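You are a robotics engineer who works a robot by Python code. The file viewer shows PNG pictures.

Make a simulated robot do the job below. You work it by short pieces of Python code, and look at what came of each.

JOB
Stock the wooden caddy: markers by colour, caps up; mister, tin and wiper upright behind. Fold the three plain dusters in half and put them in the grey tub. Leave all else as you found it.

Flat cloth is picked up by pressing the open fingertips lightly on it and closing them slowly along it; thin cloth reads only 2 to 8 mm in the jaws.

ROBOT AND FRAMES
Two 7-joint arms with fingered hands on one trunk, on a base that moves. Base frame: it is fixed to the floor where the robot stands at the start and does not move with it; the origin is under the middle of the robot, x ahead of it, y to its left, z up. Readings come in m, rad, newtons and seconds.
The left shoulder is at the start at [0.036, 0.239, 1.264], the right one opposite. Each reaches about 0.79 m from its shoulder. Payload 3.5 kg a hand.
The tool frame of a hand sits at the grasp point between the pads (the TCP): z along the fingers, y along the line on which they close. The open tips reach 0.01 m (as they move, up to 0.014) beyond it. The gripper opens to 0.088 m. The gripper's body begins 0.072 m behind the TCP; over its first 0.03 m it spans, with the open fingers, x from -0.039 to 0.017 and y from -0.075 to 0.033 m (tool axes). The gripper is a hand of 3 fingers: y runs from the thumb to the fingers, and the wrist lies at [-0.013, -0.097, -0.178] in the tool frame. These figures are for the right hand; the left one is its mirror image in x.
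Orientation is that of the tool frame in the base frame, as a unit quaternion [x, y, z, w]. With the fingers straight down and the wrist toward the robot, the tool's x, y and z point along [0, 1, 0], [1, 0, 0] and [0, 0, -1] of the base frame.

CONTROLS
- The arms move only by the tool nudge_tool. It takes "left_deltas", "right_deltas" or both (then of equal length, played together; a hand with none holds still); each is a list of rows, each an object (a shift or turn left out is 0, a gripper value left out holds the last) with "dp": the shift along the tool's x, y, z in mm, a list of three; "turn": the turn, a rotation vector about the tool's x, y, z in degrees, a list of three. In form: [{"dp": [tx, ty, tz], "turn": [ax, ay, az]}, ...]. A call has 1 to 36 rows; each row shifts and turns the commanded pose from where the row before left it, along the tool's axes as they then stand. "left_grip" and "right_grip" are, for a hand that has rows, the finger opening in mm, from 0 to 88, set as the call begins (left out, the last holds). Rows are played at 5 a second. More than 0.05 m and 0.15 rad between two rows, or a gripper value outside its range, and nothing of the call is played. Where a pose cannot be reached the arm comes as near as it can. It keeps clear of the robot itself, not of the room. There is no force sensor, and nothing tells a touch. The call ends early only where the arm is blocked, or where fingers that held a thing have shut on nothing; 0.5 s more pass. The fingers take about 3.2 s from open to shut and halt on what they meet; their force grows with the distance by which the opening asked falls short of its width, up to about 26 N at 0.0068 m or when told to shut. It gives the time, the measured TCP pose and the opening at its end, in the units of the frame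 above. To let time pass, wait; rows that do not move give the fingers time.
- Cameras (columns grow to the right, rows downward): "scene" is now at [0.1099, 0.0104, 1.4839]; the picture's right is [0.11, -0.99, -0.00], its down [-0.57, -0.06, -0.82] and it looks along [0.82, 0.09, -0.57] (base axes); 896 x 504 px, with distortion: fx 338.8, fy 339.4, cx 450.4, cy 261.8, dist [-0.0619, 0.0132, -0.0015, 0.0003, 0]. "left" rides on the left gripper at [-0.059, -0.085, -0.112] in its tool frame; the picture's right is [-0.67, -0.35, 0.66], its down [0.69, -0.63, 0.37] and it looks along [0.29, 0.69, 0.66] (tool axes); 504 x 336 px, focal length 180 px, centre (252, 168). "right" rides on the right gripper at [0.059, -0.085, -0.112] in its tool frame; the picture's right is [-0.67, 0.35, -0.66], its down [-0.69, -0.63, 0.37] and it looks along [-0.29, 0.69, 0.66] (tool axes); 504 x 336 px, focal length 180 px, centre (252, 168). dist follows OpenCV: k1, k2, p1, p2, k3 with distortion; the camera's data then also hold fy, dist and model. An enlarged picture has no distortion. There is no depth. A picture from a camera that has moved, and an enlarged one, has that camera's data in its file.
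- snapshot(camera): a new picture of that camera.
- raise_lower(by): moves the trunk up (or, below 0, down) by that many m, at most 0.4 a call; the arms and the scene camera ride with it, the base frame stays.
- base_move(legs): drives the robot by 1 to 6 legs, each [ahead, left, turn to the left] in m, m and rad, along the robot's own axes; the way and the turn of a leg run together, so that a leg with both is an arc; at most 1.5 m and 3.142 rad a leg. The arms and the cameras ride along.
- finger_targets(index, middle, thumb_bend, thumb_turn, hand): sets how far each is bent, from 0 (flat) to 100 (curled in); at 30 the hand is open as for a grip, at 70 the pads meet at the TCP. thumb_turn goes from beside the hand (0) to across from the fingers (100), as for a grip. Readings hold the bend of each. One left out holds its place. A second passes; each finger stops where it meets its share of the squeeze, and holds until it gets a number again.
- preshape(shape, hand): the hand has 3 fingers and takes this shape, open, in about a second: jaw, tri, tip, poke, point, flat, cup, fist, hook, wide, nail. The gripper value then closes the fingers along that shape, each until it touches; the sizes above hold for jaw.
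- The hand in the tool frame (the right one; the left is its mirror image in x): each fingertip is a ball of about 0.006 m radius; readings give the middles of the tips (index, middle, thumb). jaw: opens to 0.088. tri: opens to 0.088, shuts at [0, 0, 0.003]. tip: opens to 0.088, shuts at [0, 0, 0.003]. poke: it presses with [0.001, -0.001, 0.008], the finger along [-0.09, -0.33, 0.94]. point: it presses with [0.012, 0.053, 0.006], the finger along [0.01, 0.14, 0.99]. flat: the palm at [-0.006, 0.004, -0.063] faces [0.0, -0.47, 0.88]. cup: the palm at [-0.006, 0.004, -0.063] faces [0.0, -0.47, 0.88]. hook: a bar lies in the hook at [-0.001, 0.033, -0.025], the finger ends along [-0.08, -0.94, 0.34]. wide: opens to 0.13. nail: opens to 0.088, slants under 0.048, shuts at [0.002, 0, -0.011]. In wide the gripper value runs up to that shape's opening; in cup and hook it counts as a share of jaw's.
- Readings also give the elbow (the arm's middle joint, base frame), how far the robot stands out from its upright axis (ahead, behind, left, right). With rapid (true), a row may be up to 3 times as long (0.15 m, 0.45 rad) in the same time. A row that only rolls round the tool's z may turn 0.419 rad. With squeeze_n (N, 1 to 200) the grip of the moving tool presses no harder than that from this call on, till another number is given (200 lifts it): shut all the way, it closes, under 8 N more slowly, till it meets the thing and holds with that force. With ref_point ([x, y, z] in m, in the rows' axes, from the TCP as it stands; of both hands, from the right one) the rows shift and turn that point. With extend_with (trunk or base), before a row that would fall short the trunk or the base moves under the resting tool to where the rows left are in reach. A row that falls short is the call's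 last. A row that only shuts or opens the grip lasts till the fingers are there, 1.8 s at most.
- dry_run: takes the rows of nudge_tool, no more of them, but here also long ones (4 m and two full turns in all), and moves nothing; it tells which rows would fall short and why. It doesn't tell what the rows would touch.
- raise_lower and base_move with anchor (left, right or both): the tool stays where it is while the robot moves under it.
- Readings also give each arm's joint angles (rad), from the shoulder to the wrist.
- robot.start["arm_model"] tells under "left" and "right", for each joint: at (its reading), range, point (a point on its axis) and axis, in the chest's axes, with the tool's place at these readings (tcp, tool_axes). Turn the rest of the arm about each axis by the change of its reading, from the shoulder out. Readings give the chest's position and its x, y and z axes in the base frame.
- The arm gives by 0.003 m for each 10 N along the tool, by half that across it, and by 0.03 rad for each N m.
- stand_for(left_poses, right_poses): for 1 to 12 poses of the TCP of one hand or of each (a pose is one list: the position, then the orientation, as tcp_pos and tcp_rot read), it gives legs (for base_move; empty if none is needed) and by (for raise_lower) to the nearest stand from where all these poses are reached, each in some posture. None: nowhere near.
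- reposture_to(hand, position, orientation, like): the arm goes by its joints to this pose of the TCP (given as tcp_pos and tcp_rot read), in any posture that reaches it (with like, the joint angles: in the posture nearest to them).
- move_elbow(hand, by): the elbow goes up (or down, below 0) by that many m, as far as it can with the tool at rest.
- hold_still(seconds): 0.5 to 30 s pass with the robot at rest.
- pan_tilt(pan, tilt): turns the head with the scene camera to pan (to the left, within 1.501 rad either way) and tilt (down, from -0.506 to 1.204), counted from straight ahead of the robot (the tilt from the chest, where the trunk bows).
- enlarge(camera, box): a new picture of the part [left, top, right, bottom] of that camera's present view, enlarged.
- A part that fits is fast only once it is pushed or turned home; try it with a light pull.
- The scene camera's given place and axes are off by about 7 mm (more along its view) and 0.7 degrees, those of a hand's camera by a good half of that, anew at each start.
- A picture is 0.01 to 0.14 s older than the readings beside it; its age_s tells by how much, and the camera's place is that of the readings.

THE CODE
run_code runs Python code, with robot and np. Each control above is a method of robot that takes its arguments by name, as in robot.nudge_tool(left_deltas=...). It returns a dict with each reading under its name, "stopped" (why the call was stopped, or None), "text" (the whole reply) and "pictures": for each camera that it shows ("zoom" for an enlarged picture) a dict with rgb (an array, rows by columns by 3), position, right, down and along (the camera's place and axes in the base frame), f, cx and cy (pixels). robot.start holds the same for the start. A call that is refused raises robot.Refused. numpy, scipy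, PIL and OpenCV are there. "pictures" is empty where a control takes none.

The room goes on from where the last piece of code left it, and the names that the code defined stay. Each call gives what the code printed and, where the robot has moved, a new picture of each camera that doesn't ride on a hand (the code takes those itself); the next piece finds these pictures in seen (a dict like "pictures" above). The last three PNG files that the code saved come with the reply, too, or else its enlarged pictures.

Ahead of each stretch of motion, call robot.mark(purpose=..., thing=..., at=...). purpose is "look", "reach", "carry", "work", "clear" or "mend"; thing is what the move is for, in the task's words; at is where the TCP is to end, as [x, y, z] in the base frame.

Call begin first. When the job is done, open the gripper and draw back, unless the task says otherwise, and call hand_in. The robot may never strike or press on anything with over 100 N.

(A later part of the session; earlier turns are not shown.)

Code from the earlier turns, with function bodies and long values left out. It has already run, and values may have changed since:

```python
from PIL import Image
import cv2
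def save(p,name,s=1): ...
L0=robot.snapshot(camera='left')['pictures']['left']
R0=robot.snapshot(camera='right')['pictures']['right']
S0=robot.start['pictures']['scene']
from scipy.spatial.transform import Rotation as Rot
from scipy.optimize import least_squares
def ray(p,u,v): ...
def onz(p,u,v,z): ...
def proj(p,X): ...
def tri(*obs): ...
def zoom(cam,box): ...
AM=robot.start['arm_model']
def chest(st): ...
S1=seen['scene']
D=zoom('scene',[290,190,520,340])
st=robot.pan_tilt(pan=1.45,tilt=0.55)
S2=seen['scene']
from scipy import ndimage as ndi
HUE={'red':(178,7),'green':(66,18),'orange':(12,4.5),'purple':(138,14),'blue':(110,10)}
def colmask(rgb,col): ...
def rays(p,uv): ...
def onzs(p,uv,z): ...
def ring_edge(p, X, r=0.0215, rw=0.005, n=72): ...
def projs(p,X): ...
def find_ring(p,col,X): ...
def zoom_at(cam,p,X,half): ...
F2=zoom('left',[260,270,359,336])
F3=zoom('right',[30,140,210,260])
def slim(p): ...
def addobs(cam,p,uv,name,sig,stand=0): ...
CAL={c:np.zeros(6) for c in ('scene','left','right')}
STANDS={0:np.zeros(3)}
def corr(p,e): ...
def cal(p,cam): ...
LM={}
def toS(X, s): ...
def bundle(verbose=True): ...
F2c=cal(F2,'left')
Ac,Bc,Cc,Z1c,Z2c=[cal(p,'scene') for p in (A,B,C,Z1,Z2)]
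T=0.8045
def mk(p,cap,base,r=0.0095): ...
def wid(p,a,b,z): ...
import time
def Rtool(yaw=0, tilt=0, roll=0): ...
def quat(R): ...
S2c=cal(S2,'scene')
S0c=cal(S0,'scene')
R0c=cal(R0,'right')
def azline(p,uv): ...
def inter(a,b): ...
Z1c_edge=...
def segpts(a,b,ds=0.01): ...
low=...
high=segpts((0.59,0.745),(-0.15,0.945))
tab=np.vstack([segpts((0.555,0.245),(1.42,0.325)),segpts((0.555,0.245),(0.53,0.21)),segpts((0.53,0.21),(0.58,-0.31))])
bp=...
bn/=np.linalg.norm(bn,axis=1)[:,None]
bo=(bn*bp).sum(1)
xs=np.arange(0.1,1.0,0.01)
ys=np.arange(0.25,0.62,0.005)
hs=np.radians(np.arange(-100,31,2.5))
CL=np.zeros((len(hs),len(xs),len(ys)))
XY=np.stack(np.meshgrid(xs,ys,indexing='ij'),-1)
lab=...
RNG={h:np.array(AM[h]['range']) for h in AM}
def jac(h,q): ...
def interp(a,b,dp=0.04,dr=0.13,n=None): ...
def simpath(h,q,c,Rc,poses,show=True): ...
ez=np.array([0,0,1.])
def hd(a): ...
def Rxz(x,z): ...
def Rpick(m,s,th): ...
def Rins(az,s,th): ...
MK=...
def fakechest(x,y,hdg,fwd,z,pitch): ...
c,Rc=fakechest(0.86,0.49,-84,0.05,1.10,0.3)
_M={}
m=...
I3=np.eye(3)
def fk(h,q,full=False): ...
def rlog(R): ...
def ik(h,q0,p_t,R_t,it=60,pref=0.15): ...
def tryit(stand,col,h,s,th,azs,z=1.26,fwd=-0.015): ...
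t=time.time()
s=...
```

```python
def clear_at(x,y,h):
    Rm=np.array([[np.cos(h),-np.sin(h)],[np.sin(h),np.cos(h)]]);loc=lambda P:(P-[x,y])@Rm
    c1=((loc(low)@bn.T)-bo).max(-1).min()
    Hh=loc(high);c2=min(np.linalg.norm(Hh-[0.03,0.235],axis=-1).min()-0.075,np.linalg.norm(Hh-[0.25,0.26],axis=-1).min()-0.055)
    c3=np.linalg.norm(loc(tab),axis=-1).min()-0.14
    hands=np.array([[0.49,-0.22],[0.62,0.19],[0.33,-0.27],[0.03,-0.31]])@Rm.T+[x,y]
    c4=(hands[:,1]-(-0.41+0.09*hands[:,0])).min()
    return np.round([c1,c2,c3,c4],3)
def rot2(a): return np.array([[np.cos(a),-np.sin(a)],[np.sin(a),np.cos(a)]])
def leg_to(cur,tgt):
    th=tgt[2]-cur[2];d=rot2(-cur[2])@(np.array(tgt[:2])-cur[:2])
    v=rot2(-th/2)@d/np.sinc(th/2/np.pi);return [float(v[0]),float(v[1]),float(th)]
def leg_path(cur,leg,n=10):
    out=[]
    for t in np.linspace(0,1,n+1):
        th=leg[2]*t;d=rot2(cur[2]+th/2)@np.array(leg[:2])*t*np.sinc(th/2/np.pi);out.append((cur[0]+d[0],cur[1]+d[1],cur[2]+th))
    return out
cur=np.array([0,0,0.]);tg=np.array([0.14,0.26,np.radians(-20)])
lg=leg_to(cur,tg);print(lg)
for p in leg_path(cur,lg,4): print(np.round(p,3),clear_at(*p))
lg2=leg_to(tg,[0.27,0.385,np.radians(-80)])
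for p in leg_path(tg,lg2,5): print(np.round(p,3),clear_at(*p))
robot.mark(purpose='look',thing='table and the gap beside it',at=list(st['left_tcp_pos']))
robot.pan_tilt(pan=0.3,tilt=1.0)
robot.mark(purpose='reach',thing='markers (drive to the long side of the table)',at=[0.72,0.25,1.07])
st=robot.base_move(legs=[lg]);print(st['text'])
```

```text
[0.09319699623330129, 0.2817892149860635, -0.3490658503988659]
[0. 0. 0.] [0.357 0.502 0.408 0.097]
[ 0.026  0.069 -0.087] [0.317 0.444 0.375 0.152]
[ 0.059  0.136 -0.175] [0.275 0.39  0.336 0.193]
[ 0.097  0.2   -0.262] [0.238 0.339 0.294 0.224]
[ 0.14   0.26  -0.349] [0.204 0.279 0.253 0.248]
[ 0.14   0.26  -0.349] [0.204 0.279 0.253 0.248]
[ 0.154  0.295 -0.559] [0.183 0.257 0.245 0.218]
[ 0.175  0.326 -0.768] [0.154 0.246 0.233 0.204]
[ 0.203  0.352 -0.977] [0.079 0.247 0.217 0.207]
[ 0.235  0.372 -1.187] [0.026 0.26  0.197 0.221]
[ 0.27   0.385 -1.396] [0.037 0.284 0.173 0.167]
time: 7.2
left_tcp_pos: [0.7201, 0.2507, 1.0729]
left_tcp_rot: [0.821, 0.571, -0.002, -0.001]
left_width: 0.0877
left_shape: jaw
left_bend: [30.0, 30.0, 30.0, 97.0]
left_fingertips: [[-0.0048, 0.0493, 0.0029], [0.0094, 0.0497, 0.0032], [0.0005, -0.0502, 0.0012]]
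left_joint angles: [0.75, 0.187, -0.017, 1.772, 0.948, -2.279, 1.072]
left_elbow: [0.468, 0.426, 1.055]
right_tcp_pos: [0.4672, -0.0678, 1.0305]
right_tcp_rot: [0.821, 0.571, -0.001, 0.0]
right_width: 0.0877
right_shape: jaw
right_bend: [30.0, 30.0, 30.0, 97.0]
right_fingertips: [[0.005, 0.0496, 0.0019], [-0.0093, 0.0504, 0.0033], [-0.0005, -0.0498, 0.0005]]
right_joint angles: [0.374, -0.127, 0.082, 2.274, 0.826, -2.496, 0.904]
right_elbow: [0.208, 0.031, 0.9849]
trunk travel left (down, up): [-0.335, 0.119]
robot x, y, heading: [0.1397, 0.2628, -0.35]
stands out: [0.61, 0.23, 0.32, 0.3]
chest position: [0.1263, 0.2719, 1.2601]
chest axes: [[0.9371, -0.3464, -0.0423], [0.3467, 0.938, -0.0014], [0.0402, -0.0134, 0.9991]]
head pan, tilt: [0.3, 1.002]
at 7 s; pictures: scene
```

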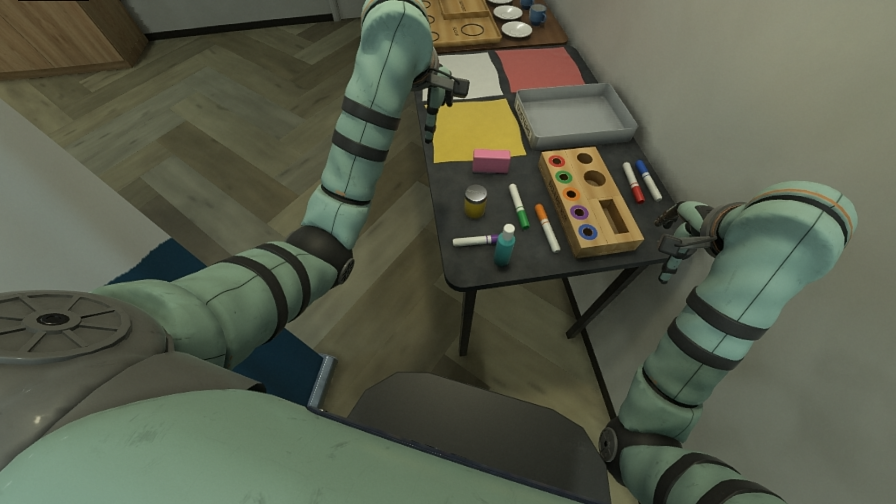

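```python
def snap(cam): return robot.snapshot(camera=cam)['pictures'][cam]
def ring_obs(cam,stand,cols=None,verbose=True):
    p0=snap(cam);pc=cal(p0,cam);H,W=p0['rgb'].shape[:2];got=[]
    for k in (cols or HUE):
        X=toS(LM['ring_'+k],STANDS.get(stand,np.zeros(3)))
        dist=(X-pc['position'])@pc['along']
        if dist<0.05: continue
        u,v=proj(pc,X)
        if not(8<u<W-8 and 8<v<H-8): continue
        half=max(0.04/dist*p0['f'],H/12+1)
        z=zoom_at(cam,pc,X,min(half,H/2-1));zc=cal(z,cam)
        r=find_ring(zc,k,X)
        if r is None or r[2]<36 or r[3]>0.0007 or abs(r[1]-0.021)>0.0012: continue
        uv=proj(zc,r[0]);addobs(cam,z,uv,'ring_'+k,max(0.7,0.0003/dist*z['f']),stand);got.append((k,((r[0]-X)[:2]*1000).round(1),r[2]))
    if verbose: print(cam,got)
    return p0
S3=ring_obs('scene',1);L3=ring_obs('left',1);R3=ring_obs('right',1)
E1=zoom('scene',[285,325,495,425]);E2=zoom('scene',[265,335,415,420])
save(L3,'L3.png',2)
```

```text
scene [('red', array([0.5, 0.3]), np.int64(72)), ('green', array([0.4, 0.2]), np.int64(72)), ('orange', array([0.1, 0.4]), np.int64(72)), ('purple', array([0.3, 0.3]), np.int64(72)), ('blue', array([0.3, 0.4]), np.int64(72))]
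left [('red', array([0.4, 0.9]), np.int64(72)), ('green', array([0.3, 0.7]), np.int64(72)), ('orange', array([0.3, 0.7]), np.int64(69)), ('purple', array([0.3, 0.6]), np.int64(61))]
right [('red', array([0.3, 0.7]), np.int64(72)), ('green', array([0.2, 0.6]), np.int64(72)), ('orange', array([0. , 0.7]), np.int64(72)), ('purple', array([0.1, 0.7]), np.int64(72)), ('blue', array([0.2, 0.8]), np.int64(72))]
at 7 s; pictures: L3.png
```

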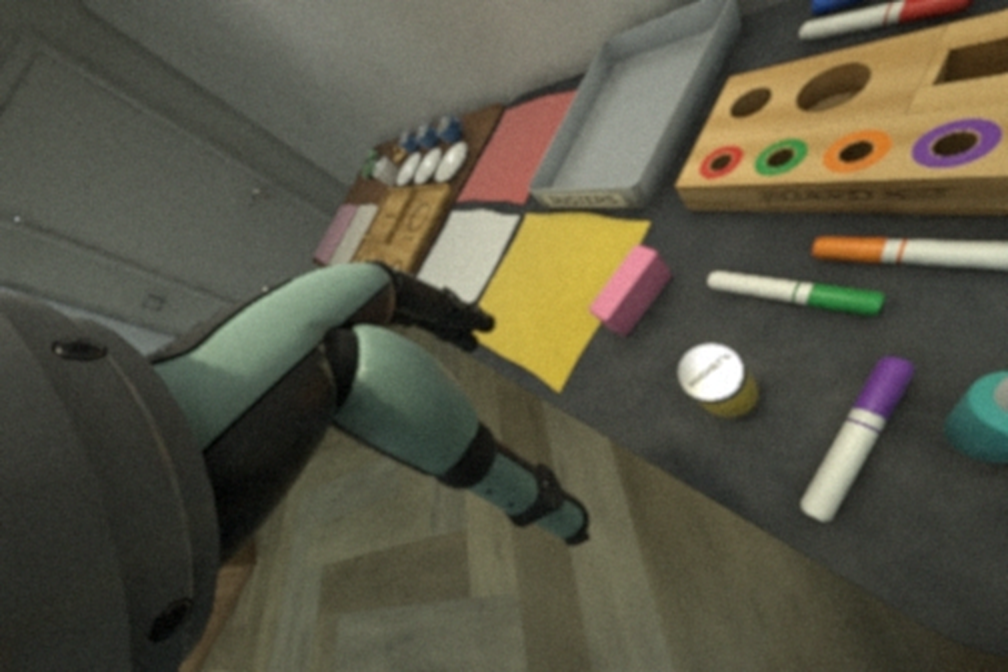

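```python
save(E1,'E1.png');save(E2,'E2.png');save(R3,'R3.png',2)
```

```text
at 7 s; pictures: E1.png, E2.png, R3.png
```

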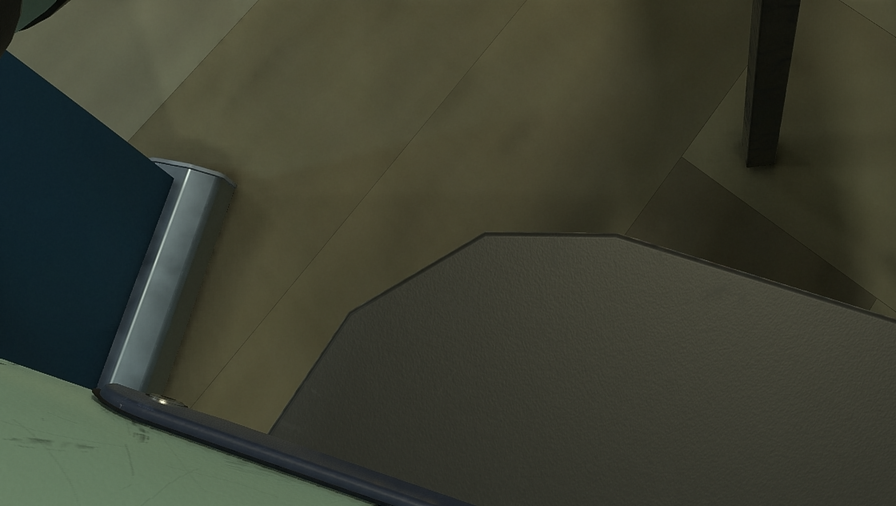

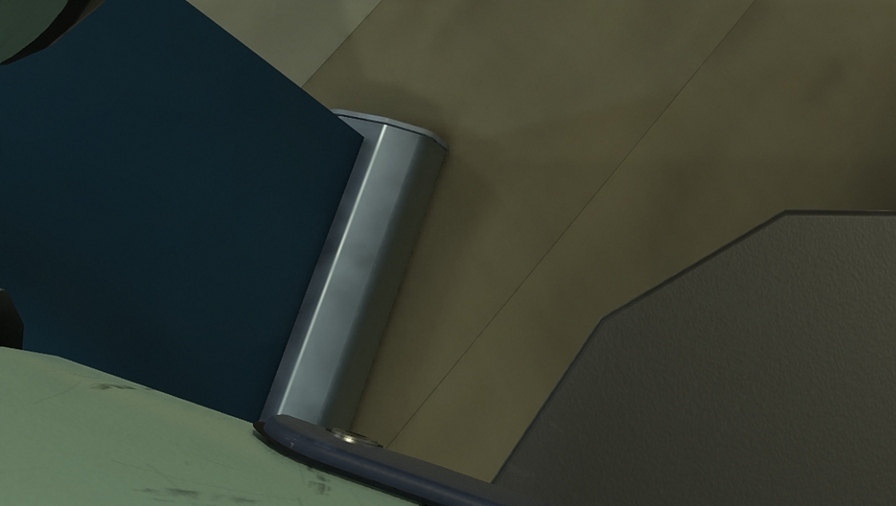

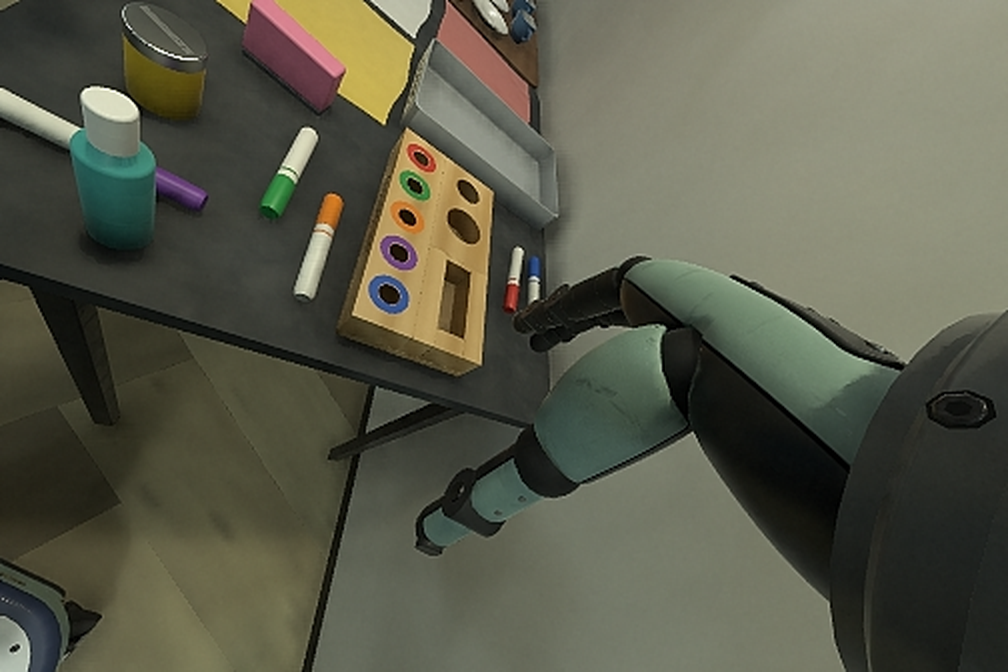

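```python
addobs('scene',E1,(747,166),'f_legL',2,1);addobs('scene',E1,(774,166),'f_leg',2,1)
addobs('scene',E2,(364,137),'sheet',2,1);addobs('left',F2,(193,162),'sheet',2,0)
bundle()
E1c,E2c=cal(E1,'scene'),cal(E2,'scene');Dc=cal(D,'scene');F2c=cal(F2,'left')
print('end',[onz(E2c,448,150,z) for z in (0,0.02,0.04)],[onz(E2c,352,428,z) for z in (0,0.02,0.04)])
print('end tri',tri((E2c,448,150),(F2c,243,133)))
print('foot',onz(Dc,331,308,0),onz(Dc,348,301,0))
def basepose(st):
    c,Rc=chest(st);h=np.arctan2(-Rc[0,1],Rc[1,1]);return np.array([c[0]+0.0153*np.cos(h),c[1]+0.0153*np.sin(h),h])
bpz=basepose(st);print(bpz)
Rz=Rot.from_euler('z',bpz[2]).as_matrix()
Er=dict(E1c);Er['position']=Rz.T@(E1c['position']-[bpz[0],bpz[1],0])
for k in('right','down','along'): Er[k]=Rz.T@E1c[k]
print(Er['position'],Dc['position'])
for a,b in [((577,438),(485,233)),((675,470),(620,235)),((464,465),(349,313))]: print(tri((Dc,*a),(Er,*b)))
```

```text
rms 0.43477079012046155
scene [-1.1214  2.4722  1.0942] [-0.2514  0.6243  0.2139] sd [2.0728 2.2973 1.0647]
left [-1.0407 -0.293  -5.2471] [-0.134   0.346   0.2005] sd [2.0663 1.741  2.4738]
right [-1.6076  1.7711  1.3085] [ 0.0762  0.0092 -0.1059] sd [1.2766 1.6174 2.3038]
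cFL_top [ 0.8707 -0.0106  0.8499] [4.7 2.  2.8]
cFR_top [ 0.883  -0.1538  0.8499] [4.6 2.2 2.8]
cNL_bot [ 0.584  -0.0373  0.805 ] [3.  1.7 3.4]
cNL_top [ 0.5828 -0.0367  0.8499] [2.8 1.6 2.8]
cab [3.6184 2.8411 0.6905] [259.2 201.4  56. ]
f_leg [0.5917 0.1733 0.    ] [3.4 2.7 1. ]
f_leg2 [ 0.6435 -0.2765 -0.0001] [4.3 4.2 1. ]
f_legL [ 0.5906  0.2006 -0.    ] [3.4 2.7 1. ]
fan [2.8838 2.6417 1.0372] [179.3 163.1  28.4]
ring_blue [ 0.6228 -0.0609  0.8499] [2.9 1.6 2.8]
ring_green [ 0.7837 -0.0462  0.8499] [3.8 1.7 2.8]
ring_orange [ 0.7302 -0.0512  0.8499] [3.5 1.7 2.8]
ring_purple [ 0.6764 -0.056   0.8499] [3.2 1.6 2.8]
ring_red [ 0.8374 -0.0412  0.8499] [4.2 1.8 2.8]
sheet [0.5897 0.7479 0.0973] [ 5.2  7.3 17.3]
wb [3.3357 2.4162 0.9679] [214.3 152.7  33.3]
{1: array([ 0.0005,  0.0006, -0.001 ]), 0: array([0., 0., 0.])}
end [array([0.6041, 0.7204, 0.    ]), array([0.5989, 0.714 , 0.02  ]), array([0.5936, 0.7077, 0.04  ])] [array([0.4149, 0.7675, 0.    ]), array([0.4122, 0.7604, 0.02  ]), array([0.4096, 0.7534, 0.04  ])]
end tri (array([0.5945, 0.7089, 0.0345]), array([0.0007, 0.0007]))
foot [0.3122 0.6812 0.    ] [0.3333 0.6682 0.    ]
[ 0.1407  0.2666 -0.354 ]
[0.0816 0.0227 1.4449] [0.0653 0.038  1.4389]
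(array([0.1495, 0.1143, 1.0124]), array([0.0002, 0.0002]))
(array([0.1635, 0.0775, 0.9964]), array([0.0003, 0.0003]))
(array([0.1178, 0.1464, 1.004 ]), array([0.0003, 0.0003]))
at 7 s; pictures: none, as the robot has not moved
```

```python
def tryit(stand,col,h,s,th,azs,z=1.26,fwd=-0.015,pitch=0.04,g=0.03,roll=0):
    P,a=MK[col];m=hd(a);P=P+m*g;Rp=Rpick(m,s,th);hole=LM['ring_'+col]
    c,Rc=fakechest(*stand,fwd,z,pitch)
    o=simpath(h,robot.start[h+'_joint angles'],c,Rc,[(P+[0,0,.06],Rp),(P,Rp),(P+[0,0,.06],Rp)],False)
    e=max(v[1] for v in o[1:]);mm=min(v[2] for v in o[1:])
    if e>0.003: return 'pick fails %.3f'%e
    txt='pick marg %.2f |'%mm
    if z<1.2: c,Rc=fakechest(*stand,-0.015,1.24,0.04)
    for az in azs:
        o2=simpath(h,o[-1][0],c,Rc,[(hole+[0,0,0.11],Rins(az,s,th)),(hole+[0,0,0.06],Rins(az,s,th))],False)
        e=max(v[1] for v in o2)
        txt+=' %d:%s'%(az,'x' if e>0.003 else '%.2f'%min(v[2] for v in o2))
    return txt
for stand in [(0.76,0.482,-81),(0.84,0.497,-84),(0.86,0.51,-95)]:
    print(stand)
    for col,h,s,th,azs in [('green','right',-1,30,(-100,-84,-65)),('orange','left',1,30,(-70,-84,-100,-115)),('orange','right',1,30,(-60,-45)),('purple','left',1,30,(-70,-84,-100,-115)),('purple','right',-1,30,(-100,-84,-65))]:
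        print('  ',col,h,s,th,tryit(stand,col,h,s,th,azs,1.24))
    for col,h,s,th,azs in [('red','right',-1,30,(-100,-84,-65)),('blue','left',1,30,(-84,-100,-115)),('blue','right',1,30,(-70,-60,-45))]:
        print('  ',col,h,s,th,tryit(stand,col,h,s,th,azs,1.03,0.07,0.3))
```

```text
(0.76, 0.482, -81)
   green right -1 30 pick marg 0.40 | -100:0.42 -84:0.43 -65:0.44
   orange left 1 30 pick marg 0.30 | -70:0.33 -84:0.34 -100:0.35 -115:0.36
   orange right 1 30 pick marg 0.50 | -60:0.31 -45:0.37
   purple left 1 30 pick marg 0.06 | -70:0.22 -84:0.21 -100:0.21 -115:0.21
   purple right -1 30 pick marg 0.30 | -100:0.34 -84:0.30 -65:0.27
   red right -1 30 pick marg 0.48 | -100:0.48 -84:0.49 -65:0.49
   blue left 1 30 pick marg 0.46 | -84:0.28 -100:0.37 -115:0.31
   blue right 1 30 pick fails 0.027
(0.84, 0.497, -84)
   green right -1 30 pick marg 0.40 | -100:0.43 -84:0.43 -65:0.44
   orange left 1 30 pick marg 0.19 | -70:0.26 -84:0.26 -100:0.27 -115:0.28
   orange right 1 30 pick marg 0.64 | -60:0.31 -45:0.38
   purple left 1 30 pick fails 0.081
   purple right -1 30 pick marg 0.28 | -100:0.33 -84:0.29 -65:0.30
   red right -1 30 pick marg 0.54 | -100:0.53 -84:0.53 -65:0.54
   blue left 1 30 pick fails 0.013
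   blue right 1 30 pick fails 0.009
(0.86, 0.51, -95)
   green right -1 30 pick marg 0.40 | -100:0.42 -84:0.42 -65:0.43
   orange left 1 30 pick marg 0.27 | -70:0.31 -84:0.32 -100:0.32 -115:0.33
   orange right 1 30 pick marg 0.58 | -60:0.28 -45:0.34
   purple left 1 30 pick fails 0.025
   purple right -1 30 pick marg 0.28 | -100:0.34 -84:0.33 -65:0.32
   red right -1 30 pick marg 0.50 | -100:0.47 -84:0.47 -65:0.48
   blue left 1 30 pick marg 0.56 | -84:0.18 -100:0.30 -115:0.31
   blue right 1 30 pick fails 0.069
at 7 s; pictures: none, as the robot has not moved
```

```python
low=np.vstack([segpts((0.59,0.203),(0.618,0.206)),segpts((0.59,0.203),(0.592,0.173)),segpts((0.597,0.709),(-0.15,0.90)),segpts((0.597,0.709),(0.617,0.79)),segpts((0.333,0.668),(0.39,0.763)),segpts((0.312,0.681),(0.333,0.668))])
H81=np.radians(-81)
def line_y(x): return (0.36+np.sin(np.radians(9))*x)/np.cos(np.radians(9))
cur=basepose(st);t1=np.array([0.19,line_y(0.19)-0.008,H81]);t2=np.array([0.33,line_y(0.33)-0.008,H81])
l1=leg_to(cur,t1);l2=leg_to(t1,t2);print(l1,l2)
for p in leg_path(cur,l1,6)+leg_path(t1,l2,3): print(np.round(p,3),clear_at(*p))
for x in np.arange(0.35,0.9,0.05): print(round(x,2),clear_at(x,line_y(x),H81))
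robot.mark(purpose='reach',thing='markers (drive to the long side of the table)',at=[0.6,-0.1,1.07])
st=robot.base_move(legs=[l1,l2]);print(st['stopped'],basepose(st),t2,st['stands out'],st['time'])
```

```text
[-0.06445147202017464, 0.11977172772294384, -1.0596743976838923] [1.388024537583329e-17, 0.14174511761032044, 0.0]
[ 0.141  0.267 -0.354] [0.209 0.273 0.253 0.253]
[ 0.139  0.289 -0.531] [0.2   0.264 0.258 0.221]
[ 0.142  0.312 -0.707] [0.182 0.261 0.261 0.203]
[ 0.149  0.333 -0.884] [0.15  0.264 0.26  0.199]
[ 0.159  0.353 -1.06 ] [0.096 0.273 0.257 0.21 ]
[ 0.173  0.371 -1.237] [0.041 0.287 0.252 0.208]
[ 0.19   0.387 -1.414] [0.04  0.307 0.243 0.171]
[ 0.19   0.387 -1.414] [0.04  0.307 0.243 0.171]
[ 0.237  0.394 -1.414] [0.029 0.287 0.206 0.174]
[ 0.283  0.401 -1.414] [0.026 0.269 0.172 0.178]
[ 0.33   0.409 -1.414] [0.026 0.255 0.138 0.181]
0.35 [0.018 0.243 0.129 0.19 ]
0.4 [0.018 0.239 0.1   0.194]
0.45 [0.017 0.242 0.078 0.197]
0.5 [0.017 0.254 0.066 0.2  ]
0.55 [0.017 0.272 0.066 0.204]
0.6 [0.017 0.297 0.07  0.207]
0.65 [0.017 0.327 0.073 0.211]
0.7 [0.017 0.36  0.076 0.214]
0.75 [0.017 0.396 0.079 0.218]
0.8 [0.027 0.435 0.083 0.221]
0.85 [0.039 0.476 0.086 0.224]
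None [ 0.3348  0.4054 -1.4436] [ 0.33    0.4088 -1.4137] [0.61, 0.24, 0.32, 0.3] 11.8
at 12 s; pictures: scene
```

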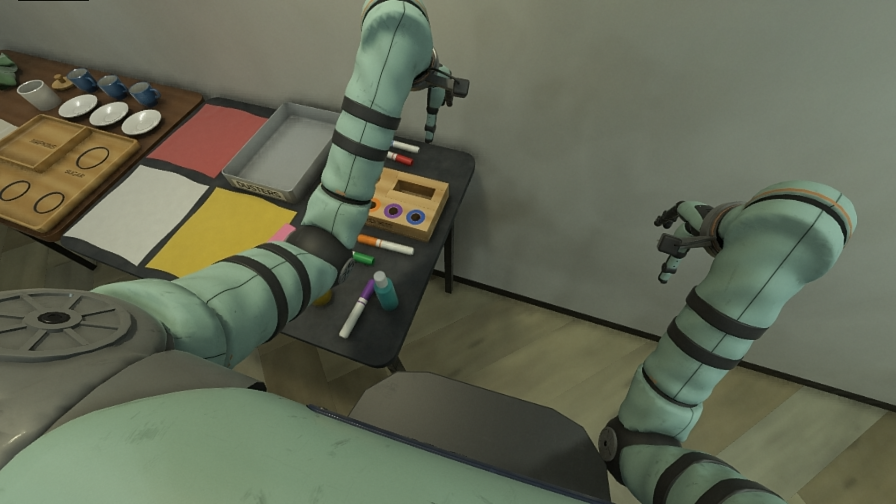

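```python
S4=ring_obs('scene',2);L4=ring_obs('left',2);R4=ring_obs('right',2)
def line_y(x): return (0.358+np.sin(np.radians(9))*x)/np.cos(np.radians(9))
cur=basepose(st);t1=np.array([0.40,line_y(0.40),H81]);l1=leg_to(cur,t1);print(l1)
for p in leg_path(cur,l1,4): print(np.round(p,3),clear_at(*p))
st=robot.base_move(legs=[l1]);print(st['stopped'],basepose(st),t1,st['stands out'],st['time'],st['robot x, y, heading'])
cur=basepose(st);print('off line',cur[1]-line_y(cur[0]))
save(R4,'R4.png',2)
```

```text
scene [('purple', array([2.7, 1.3]), np.int64(72)), ('blue', array([2.6, 1.6]), np.int64(72))]
left [('green', array([5.8, 2.9]), np.int64(59)), ('orange', array([5.2, 3.1]), np.int64(72)), ('purple', array([4.6, 3.3]), np.int64(72)), ('blue', array([4. , 3.4]), np.int64(72))]
right []
[-0.010955378345050032, 0.06739288161351464, 0.02983458031536168]
[ 0.335  0.405 -1.444] [0.03  0.265 0.132 0.17 ]
[ 0.351  0.41  -1.436] [0.023 0.258 0.122 0.175]
[ 0.367  0.415 -1.429] [0.023 0.251 0.113 0.181]
[ 0.384  0.421 -1.421] [0.022 0.246 0.105 0.186]
[ 0.4    0.426 -1.414] [0.02  0.241 0.098 0.192]
None [ 0.4021  0.4265 -1.4106] [ 0.4     0.4258 -1.4137] [0.61, 0.25, 0.32, 0.3] 13.4 [0.3984, 0.4249, -1.414]
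off line 0.0003405823795619156
at 13 s; pictures: scene, R4.png
```

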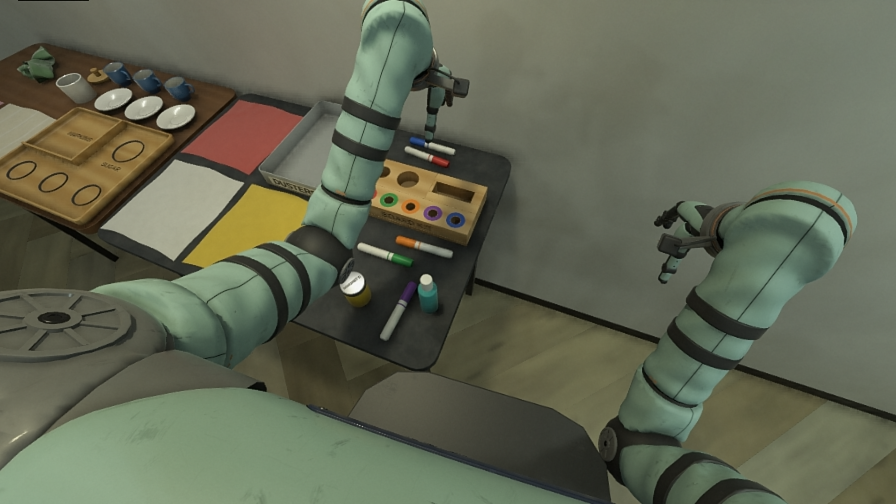

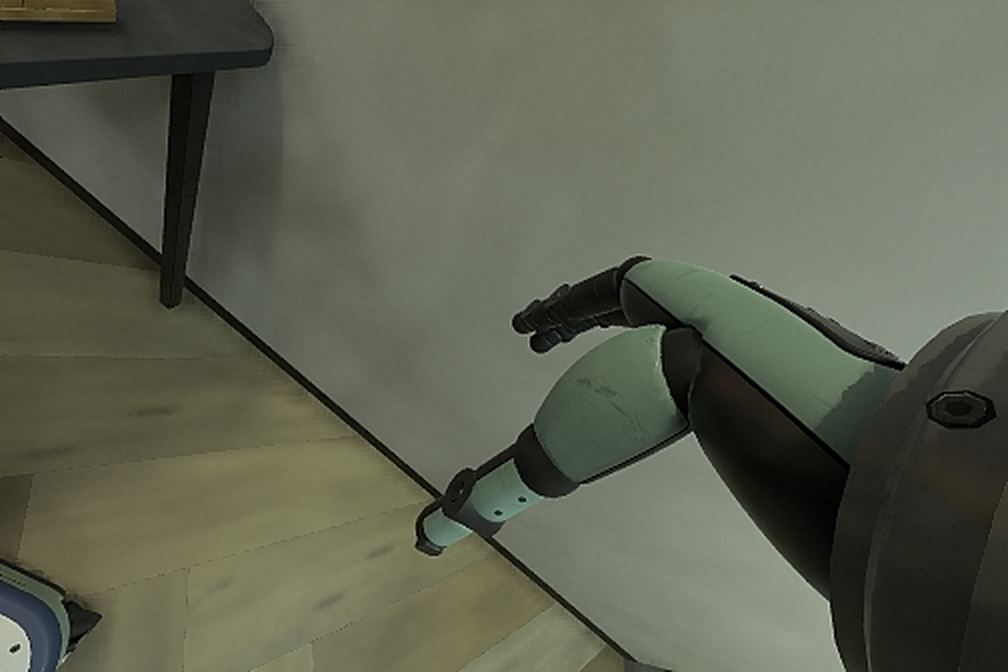

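```python
S5=ring_obs('scene',3);L5=ring_obs('left',3)
bundle()
E1c,E2c=cal(E1,'scene'),cal(E2,'scene');Dc=cal(D,'scene');F2c=cal(F2,'left')
print('end tri',tri((E2c,448,150),(F2c,243,133)),'foot',onz(Dc,348,301,0))
K1=zoom('scene',[370,320,490,390])
```

```text
scene [('green', array([2.8, 0.9]), np.int64(72)), ('orange', array([2.5, 1.1]), np.int64(71)), ('purple', array([1.4, 1.4]), np.int64(58)), ('blue', array([2.1, 1.4]), np.int64(72))]
left [('red', array([5. , 2.5]), np.int64(72)), ('green', array([4.4, 2.6]), np.int64(60)), ('orange', array([3.8, 2.7]), np.int64(72)), ('purple', array([2.4, 3. ]), np.int64(53)), ('blue', array([2.7, 3.3]), np.int64(72))]
rms 0.5597275540974243
scene [-3.3676  2.6758  1.9426] [-0.1976  0.8165  0.2285] sd [1.9761 2.0759 0.9266]
left [-0.3493  0.4342 -2.4811] [0.1454 0.4469 0.0751] sd [1.7139 1.5015 2.0305]
right [-2.1546  0.7485  1.3403] [-0.0411  0.1551 -0.0537] sd [1.2595 1.5182 2.1469]
cFL_top [ 0.8716 -0.0116  0.85  ] [3.9 1.8 2.5]
cFR_top [ 0.884 -0.155  0.85 ] [3.9 1.9 2.5]
cNL_bot [ 0.5852 -0.0376  0.8049] [2.6 1.6 3.1]
cNL_top [ 0.5838 -0.0368  0.85  ] [2.4 1.6 2.5]
cab [3.6428 2.8428 0.6901] [268.4 207.6  57. ]
f_leg [0.5937 0.1713 0.    ] [2.9 2.6 1. ]
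f_leg2 [ 0.6452 -0.2788 -0.0001] [4.1 4.1 1. ]
f_legL [0.5926 0.1985 0.    ] [2.9 2.6 1. ]
fan [2.9125 2.6528 1.0361] [181.5 164.4  28.3]
ring_blue [ 0.6237 -0.0611  0.85  ] [2.5 1.5 2.5]
ring_green [ 0.7847 -0.047   0.85  ] [3.2 1.6 2.5]
ring_orange [ 0.7311 -0.0518  0.85  ] [2.9 1.5 2.5]
ring_purple [ 0.6772 -0.0564  0.85  ] [2.7 1.5 2.5]
ring_red [ 0.8382 -0.0421  0.85  ] [3.4 1.6 2.5]
sheet [0.5972 0.7516 0.0791] [ 3.9  6.3 13.5]
wb [3.3551 2.4158 0.9693] [212.5 150.5  32.9]
{1: array([ 0.0002,  0.0007, -0.0003]), 2: array([ 0.0018,  0.001 , -0.0024]), 3: array([ 0.0012,  0.0011, -0.0021]), 0: array([0., 0., 0.])}
end tri (array([0.6021, 0.7128, 0.0127]), array([0.0006, 0.0006])) foot [0.3364 0.6664 0.    ]
at 13 s; pictures: 126_zoom.png, 127_zoom.png, 128_zoom.png
```

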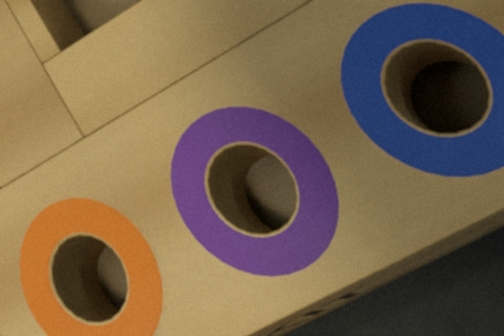

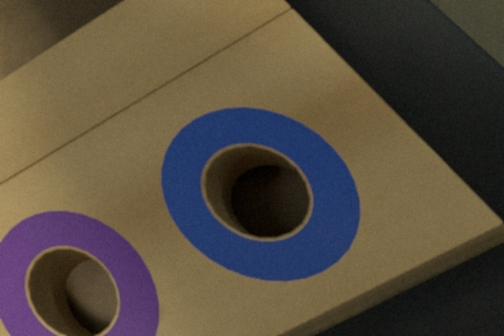

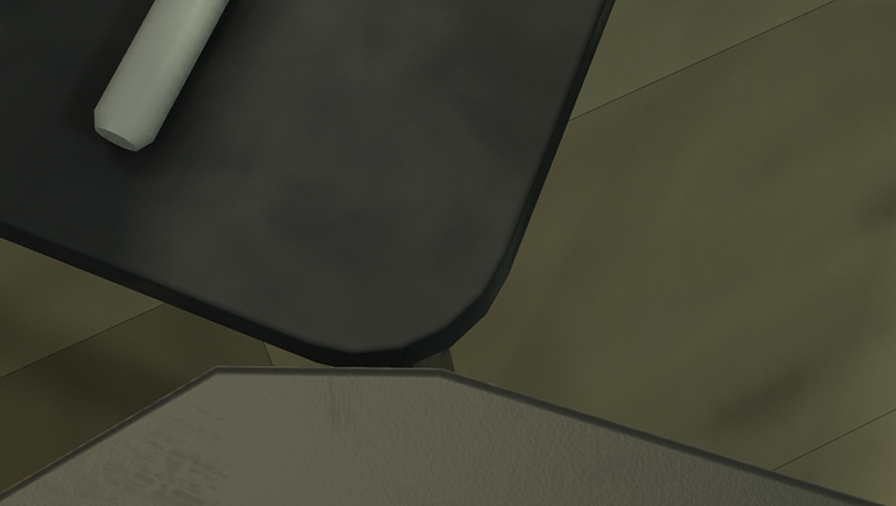

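```python
cur=basepose(st);t1=np.array([0.735,line_y(0.735),H81]);l1=leg_to(cur,t1);print(l1)
robot.mark(purpose='reach',thing='markers (drive to the long side of the table)',at=[1.0,-0.03,1.07])
st=robot.base_move(legs=[l1]);print(st['stopped'],basepose(st),t1,st['stands out'],st['time'],st['robot x, y, heading'])
cur=basepose(st);print('off line',cur[1]-line_y(cur[0]))
```

```text
[0.00085937511328211, 0.3369547209557847, -0.0031041850744673027]
None [ 0.7279  0.4767 -1.4155] [ 0.735   0.4789 -1.4137] [0.61, 0.25, 0.32, 0.3] 16.1 [0.7283, 0.4758, -1.415]
off line -0.001061118871023281
at 16 s; pictures: scene
```

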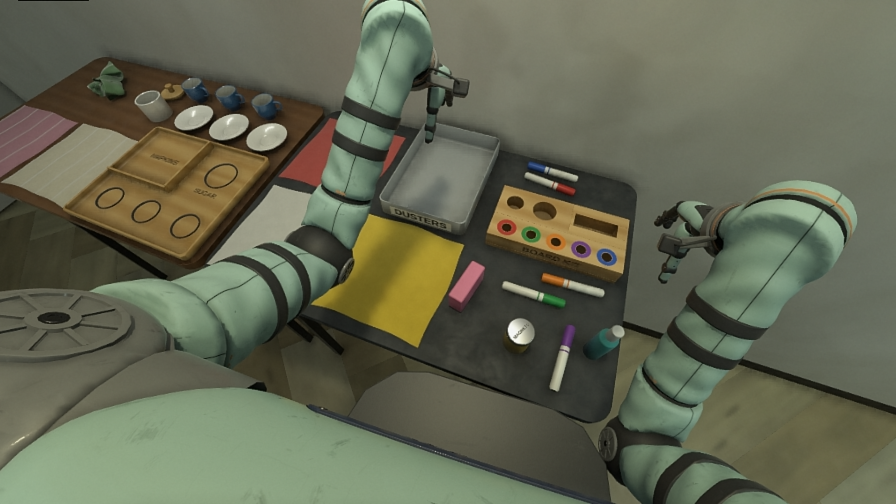

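```python
S6=ring_obs('scene',4);L6=ring_obs('left',4);R6=ring_obs('right',4)
bundle(False);print(CAL,STANDS,LM['ring_orange'])
M1=zoom('scene',[440,250,640,400]);M2=zoom('scene',[490,150,640,240]);M3=zoom('scene',[635,185,795,295])
```

```text
scene [('red', array([2.5, 1.7]), np.int64(72)), ('green', array([2.5, 1.6]), np.int64(72)), ('orange', array([2.6, 1.6]), np.int64(71)), ('purple', array([2.9, 1.5]), np.int64(72)), ('blue', array([2.7, 1.6]), np.int64(72))]
left [('red', array([2.4, 2.3]), np.int64(72)), ('green', array([2.2, 2.5]), np.int64(46))]
right [('red', array([2.1, 2.1]), np.int64(72)), ('green', array([2.2, 2.1]), np.int64(72)), ('orange', array([2.4, 2. ]), np.int64(71)), ('purple', array([2.6, 2. ]), np.int64(72)), ('blue', array([2.6, 2. ]), np.int64(72))]
{'scene': array([-0.0028,  0.0033,  0.0021, -0.0027,  0.014 ,  0.0041]), 'left': array([ 0.    ,  0.0001, -0.0021,  0.0025,  0.0076,  0.0012]), 'right': array([-0.0016,  0.0006,  0.0014, -0.0014,  0.0022, -0.0014])} {0: array([0., 0., 0.]), 1: array([ 0.0001,  0.0005, -0.0002]), 2: array([ 0.0012,  0.0008, -0.003 ]), 3: array([ 0.0006,  0.001 , -0.0023]), 4: array([0.0018, 0.0021, 0.0018])} [ 0.7314 -0.0521  0.8497]
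at 16 s; pictures: 146_zoom.png, 147_zoom.png, 148_zoom.png
```

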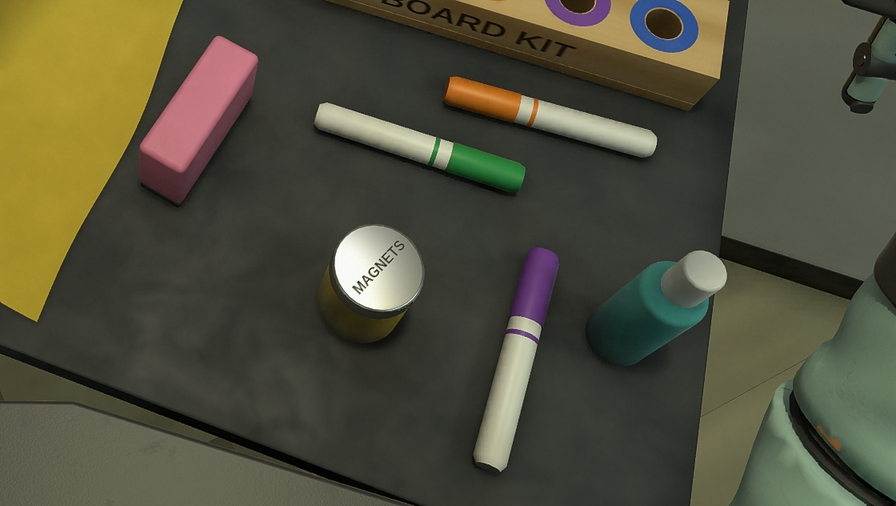

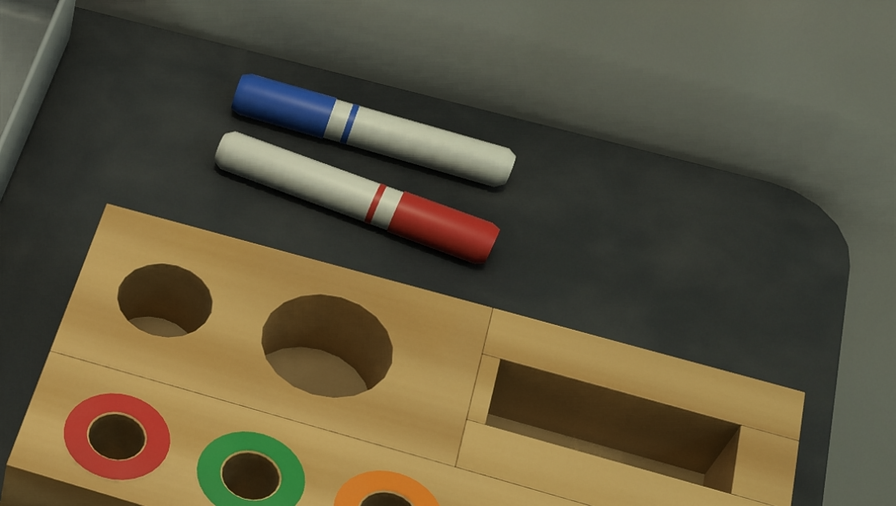

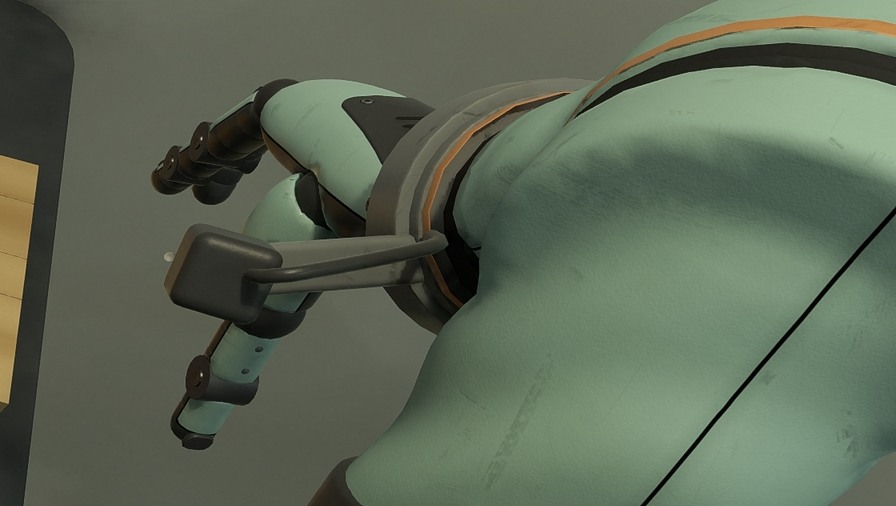

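```python
def pose(st,h): return np.array(st[h+'_tcp_pos'],float),Rot.from_quat(st[h+'_tcp_rot']).as_matrix()
def draw(p,pts=(),lines=(),s=1,name=None,col=(255,0,255)):
    im=np.ascontiguousarray(cv2.resize(np.asarray(p['rgb']).astype(np.uint8),None,fx=s,fy=s,interpolation=cv2.INTER_CUBIC))
    f=lambda X:tuple(int(round(v)) for v in (proj(p,X)+0.5)*s-0.5)
    for X in pts: cv2.circle(im,f(X),2,col,-1)
    for a,b in lines: cv2.line(im,f(a),f(b),col,1)
    if name: Image.fromarray(im).save(name)
    return im
def cyl_edges(p,A_,B_,r,w=0.003,n=40,t0=0.08,t1=0.92,thr=6):
    img=cv2.GaussianBlur(np.asarray(p['rgb']).astype(np.float32),(0,0),0.9);H,W=img.shape[:2];out=[]
    ax=(B_-A_)/np.linalg.norm(B_-A_);nr=np.cross(ax,(A_+B_)/2-p['position']);nr/=np.linalg.norm(nr)
    ss=np.linspace(-w,w,49)
    for t in np.linspace(t0,t1,n):
        for sg in(-1,1):
            uv=projs(p,A_+(B_-A_)*t+sg*nr*(r+ss[:,None]))
            if (uv<1).any() or (uv>[W-2,H-2]).any(): continue
            v=cv2.remap(img,uv[None,:,0].astype(np.float32),uv[None,:,1].astype(np.float32),cv2.INTER_LINEAR)[0]
            step=np.linalg.norm(uv[1]-uv[0]);g=np.linalg.norm(np.gradient(ndi.gaussian_filter1d(v,1.2,axis=0),axis=0),axis=1)/step
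            k=g[2:-2].argmax()+2
            if g[k]>thr and 2<k<46: out.append((uv[k],sg,t))
    return out
def cyl_res(p,E,A_,ax):
    d=rays(p,[e[0] for e in E]);n=np.cross(ax,d);n/=np.linalg.norm(n,axis=1)[:,None]
    return -(n@(A_-p['position']))*np.array([e[1] for e in E])
def fit_lying(ps,cap,base,r=0.009):
    z=cap[2]
    for w in(0.005,0.0025):
        Es=[cyl_edges(p,base,cap,r,w) for p in ps];c=(cap+base)/2;a0=np.arctan2(*(cap-base)[[1,0]]);L=np.linalg.norm(cap-base);nr=np.array([-np.sin(a0),np.cos(a0),0])
        def res(x):
            ax=np.array([np.cos(a0+x[1]),np.sin(a0+x[1]),0]);return np.concatenate([cyl_res(p,E,c+nr*x[0]+ez*x[3],ax)-x[2] for p,E in zip(ps,Es) if E]+[[x[3]*(0.02 if len(ps)>1 else 10)]])
        f=least_squares(res,[0,0,r,0],loss='cauchy',f_scale=0.0003,x_scale=[1e-3,1e-2,1e-3,1e-3]);x=f.x
        ax=np.array([np.cos(a0+x[1]),np.sin(a0+x[1]),0]);c=c+nr*x[0]+ez*x[3];cap=c+ax*L/2;base=c-ax*L/2;r=x[2]
    return c,np.degrees(a0+x[1]),r,np.median(np.abs(f.fun)),L
M1c,M2c,M3c=[cal(p,'scene') for p in(M1,M2,M3)]
T=0.8047
for col,p,a,b in [('green',M1c,(523,179),(317,115)),('orange',M1c,(446,90),(656,144)),('purple',M1c,(543,257),(488,462)),('red',M2c,(494,245),(219,147)),('blue',M2c,(236,91),(513,168))]:
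    r=fit_lying([p],onz(p,*a,T+0.009),onz(p,*b,T+0.009));print(col,r,MK[col]);MK[col]=(r[0],r[1])
P,R=pose(st,'right');tips=[P+R@np.array(t) for t in st['right_fingertips']]
draw(M3c,tips,name='a.png')
Zf=zoom('right',[180,100,440,290]);Zfc=cal(Zf,'right');draw(Zfc,tips,s=2,name='b.png')
```

```text
green (array([0.7358, 0.0673, 0.8137]), np.float64(-174.95989919378871), np.float64(0.00897123444351409), np.float64(0.00020257304344881155), np.float64(0.12994938765122832)) (array([0.732 , 0.0647, 0.814 ]), -174.7)
orange (array([0.6677, 0.0123, 0.8137]), np.float64(7.1320199444937415), np.float64(0.008922302013816353), np.float64(0.0001828126942096872), np.float64(0.13090445138991902)) (array([0.664, 0.01 , 0.814]), 7.8)
purple (array([0.6447, 0.1663, 0.8137]), np.float64(-88.02965699674571), np.float64(0.008857567055300485), np.float64(0.00014526887502509453), np.float64(0.12473226865046187)) (array([0.6395, 0.164 , 0.814 ]), -87.4)
red (array([ 0.7954, -0.2395,  0.8137]), np.float64(178.39810237464795), np.float64(0.008824880102450278), np.float64(0.0002355490002151385), np.float64(0.13026115155067647)) (array([ 0.7905, -0.2407,  0.814 ]), 177.8)
blue (array([ 0.7998, -0.2823,  0.8137]), np.float64(2.3385790180034824), np.float64(0.008968690890069075), np.float64(0.00012593162533420556), np.float64(0.13074075551549197)) (array([ 0.796 , -0.2835,  0.814 ]), 2.1)
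at 16 s; pictures: a.png, b.png
```

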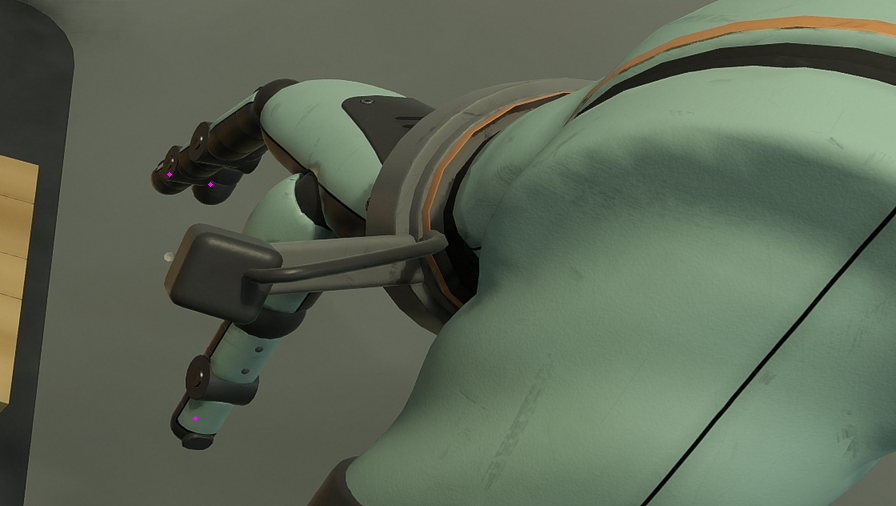

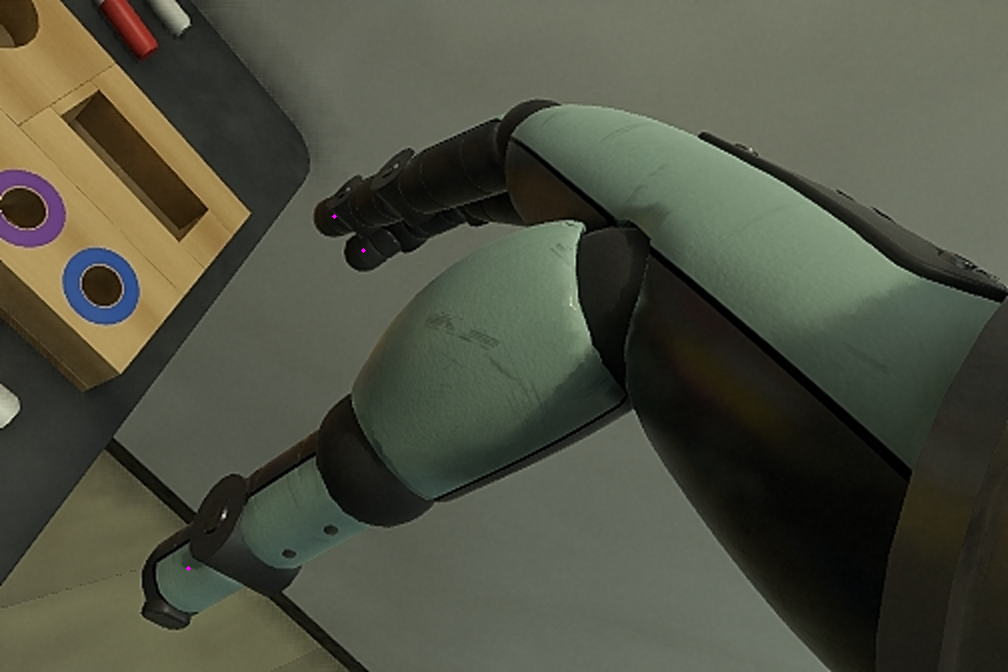

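```python
for n,a,b in [('iMCP',(277,100),(528,128)),('iPIP',(201,137),(396,166)),('iDIP',(173,160),(350,188)),('tIP',(197,377),(219,515)),('tMCP',(268,312),(372,460)),('tCMC',(303,174),(580,224)),('screw',(367,101),(748,149))]:
    X,r=tri((M3c,*a),(Zfc,b[0]/2,b[1]/2));print(n,R.T@(X-P),r*1000)
from scipy.spatial.transform import Slerp
def dense(wps,blend=0.04):
    # polyline of poses with rounded corners
    P=[np.array(w[0],float) for w in wps];Rs=[Rot.from_matrix(w[1]) for w in wps]
    def L(i,j): return max(np.linalg.norm(P[j]-P[i]),0.3*(Rs[j]*Rs[i].inv()).magnitude(),1e-6)
    def lerp(a,b,t): return (a[0]+(b[0]-a[0])*t,Rot.from_rotvec((b[1]*a[1].inv()).as_rotvec()*t)*a[1])
    N=[(p,r) for p,r in zip(P,Rs)];out=[N[0]];prev=N[0]
    for i in range(1,len(N)):
        if i<len(N)-1:
            bl=wps[i][2] if len(wps[i])>2 else blend
            a=lerp(N[i],N[i-1],min(0.5,bl/L(i-1,i)));b=lerp(N[i],N[i+1],min(0.5,bl/L(i,i+1)))
            out+=[lerp(prev,a,t) for t in np.linspace(0,1,40)[1:]]
            out+=[lerp(lerp(a,N[i],t),lerp(N[i],b,t),t) for t in np.linspace(0,1,20)[1:]];prev=b
        else: out+=[lerp(prev,N[i],t) for t in np.linspace(0,1,40)[1:]]
    return out
def timed(D,v=0.04,v0=0.012,v1=0.008,acc=0.012,n=None):
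    ds=np.array([max(np.linalg.norm(b[0]-a[0]),0.31*(b[1]*a[1].inv()).magnitude(),1e-9) for a,b in zip(D[:-1],D[1:])]);s=np.r_[0,np.cumsum(ds)]
    sm=(s[1:]+s[:-1])/2;vel=np.minimum(v,np.minimum(np.sqrt(min(v0,v)**2*0.5+2*acc*sm),np.sqrt(min(v1,v)**2*0.5+1.2*acc*(s[-1]-sm))))
    t=np.r_[0,np.cumsum(ds/vel)];n=n or max(1,int(np.ceil(t[-1])))
    si=np.interp(np.linspace(0,t[-1],n+1),t,s);PP=np.array([d[0] for d in D]);sl=Slerp(s,Rot.concatenate([d[1] for d in D]))
    return [(np.array([np.interp(x,s,PP[:,k]) for k in range(3)]),sl(min(x,s[-1])).as_matrix()) for x in si]
def torows(tr):
    return [{'dp':[float(v) for v in a[1].T@(b[0]-a[0])*1000],'turn':[float(v) for v in np.degrees(Rot.from_matrix(a[1].T@b[1]).as_rotvec())]} for a,b in zip(tr[:-1],tr[1:])]
CMD={}
def start_pose(h): return CMD.get(h) or pose(st,h)
def plan(h,wps,**k):
    bl=k.pop('blend',0.04);return timed(dense([start_pose(h)]+list(wps),bl),**k)
def check(h,wps):
    r=robot.dry_run(**{h+'_deltas':torows([start_pose(h)]+[(w[0],w[1]) for w in wps])});return r
def tipsat(h,p,R): return np.array([p+R@np.array(t) for t in st[h+'_fingertips']])
m=hd(MK['green'][1]);Rg=Rpick(m,-1,30);Pg=MK['green'][0]+m*0.03
tr=plan('right',[(Pg+[0,0,0.06],Rg)]);print(len(tr))
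r=robot.dry_run(right_deltas=torows(tr));print(r['text']);print(tipsat('right',*tr[-1]))
c,Rc=chest(st)
simpath('right',st['right_joint angles'],c,Rc,[(Pg+[0,0,0.06],Rg),(Pg,Rg)]);
```

```text
iMCP [ 0.0118  0.021  -0.0685] [0.9415 0.9415]
iPIP [ 0.0145  0.033  -0.035 ] [0.169 0.169]
iDIP [ 0.0145  0.0364 -0.0188] [0.0084 0.0084]
tIP [ 0.0062 -0.0448 -0.0137] [0.1356 0.1356]
tMCP [-0.0021 -0.0325 -0.0368] [0.1608 0.1608]
tCMC [ 0.0138 -0.0178 -0.081 ] [1.0459 1.0459]
screw [ 0.0058 -0.0031 -0.0978] [0.5782 0.5782]
9
every row is in reach
right fingertips at the last pose, as now bent (base frame): [[0.714, 0.017, 0.876], [0.703, 0.015, 0.868], [0.701, 0.115, 0.874]]
[[0.7155 0.0157 0.8746]
 [0.7039 0.0139 0.8662]
 [0.7013 0.1142 0.873 ]]
  q [-0.04 -0.01 -0.21  1.97  0.61 -1.33  0.8 ] err 0.000 marg 0.26 elb [0.5  0.42 0.96] wr [0.6  0.15 1.02]
  q [-0.06  0.03 -0.24  1.78  0.56 -1.07  0.68] err 0.000 marg 0.41 elb [0.49 0.42 0.96] wr [0.6  0.15 0.96]
at 16 s; pictures: scene
```

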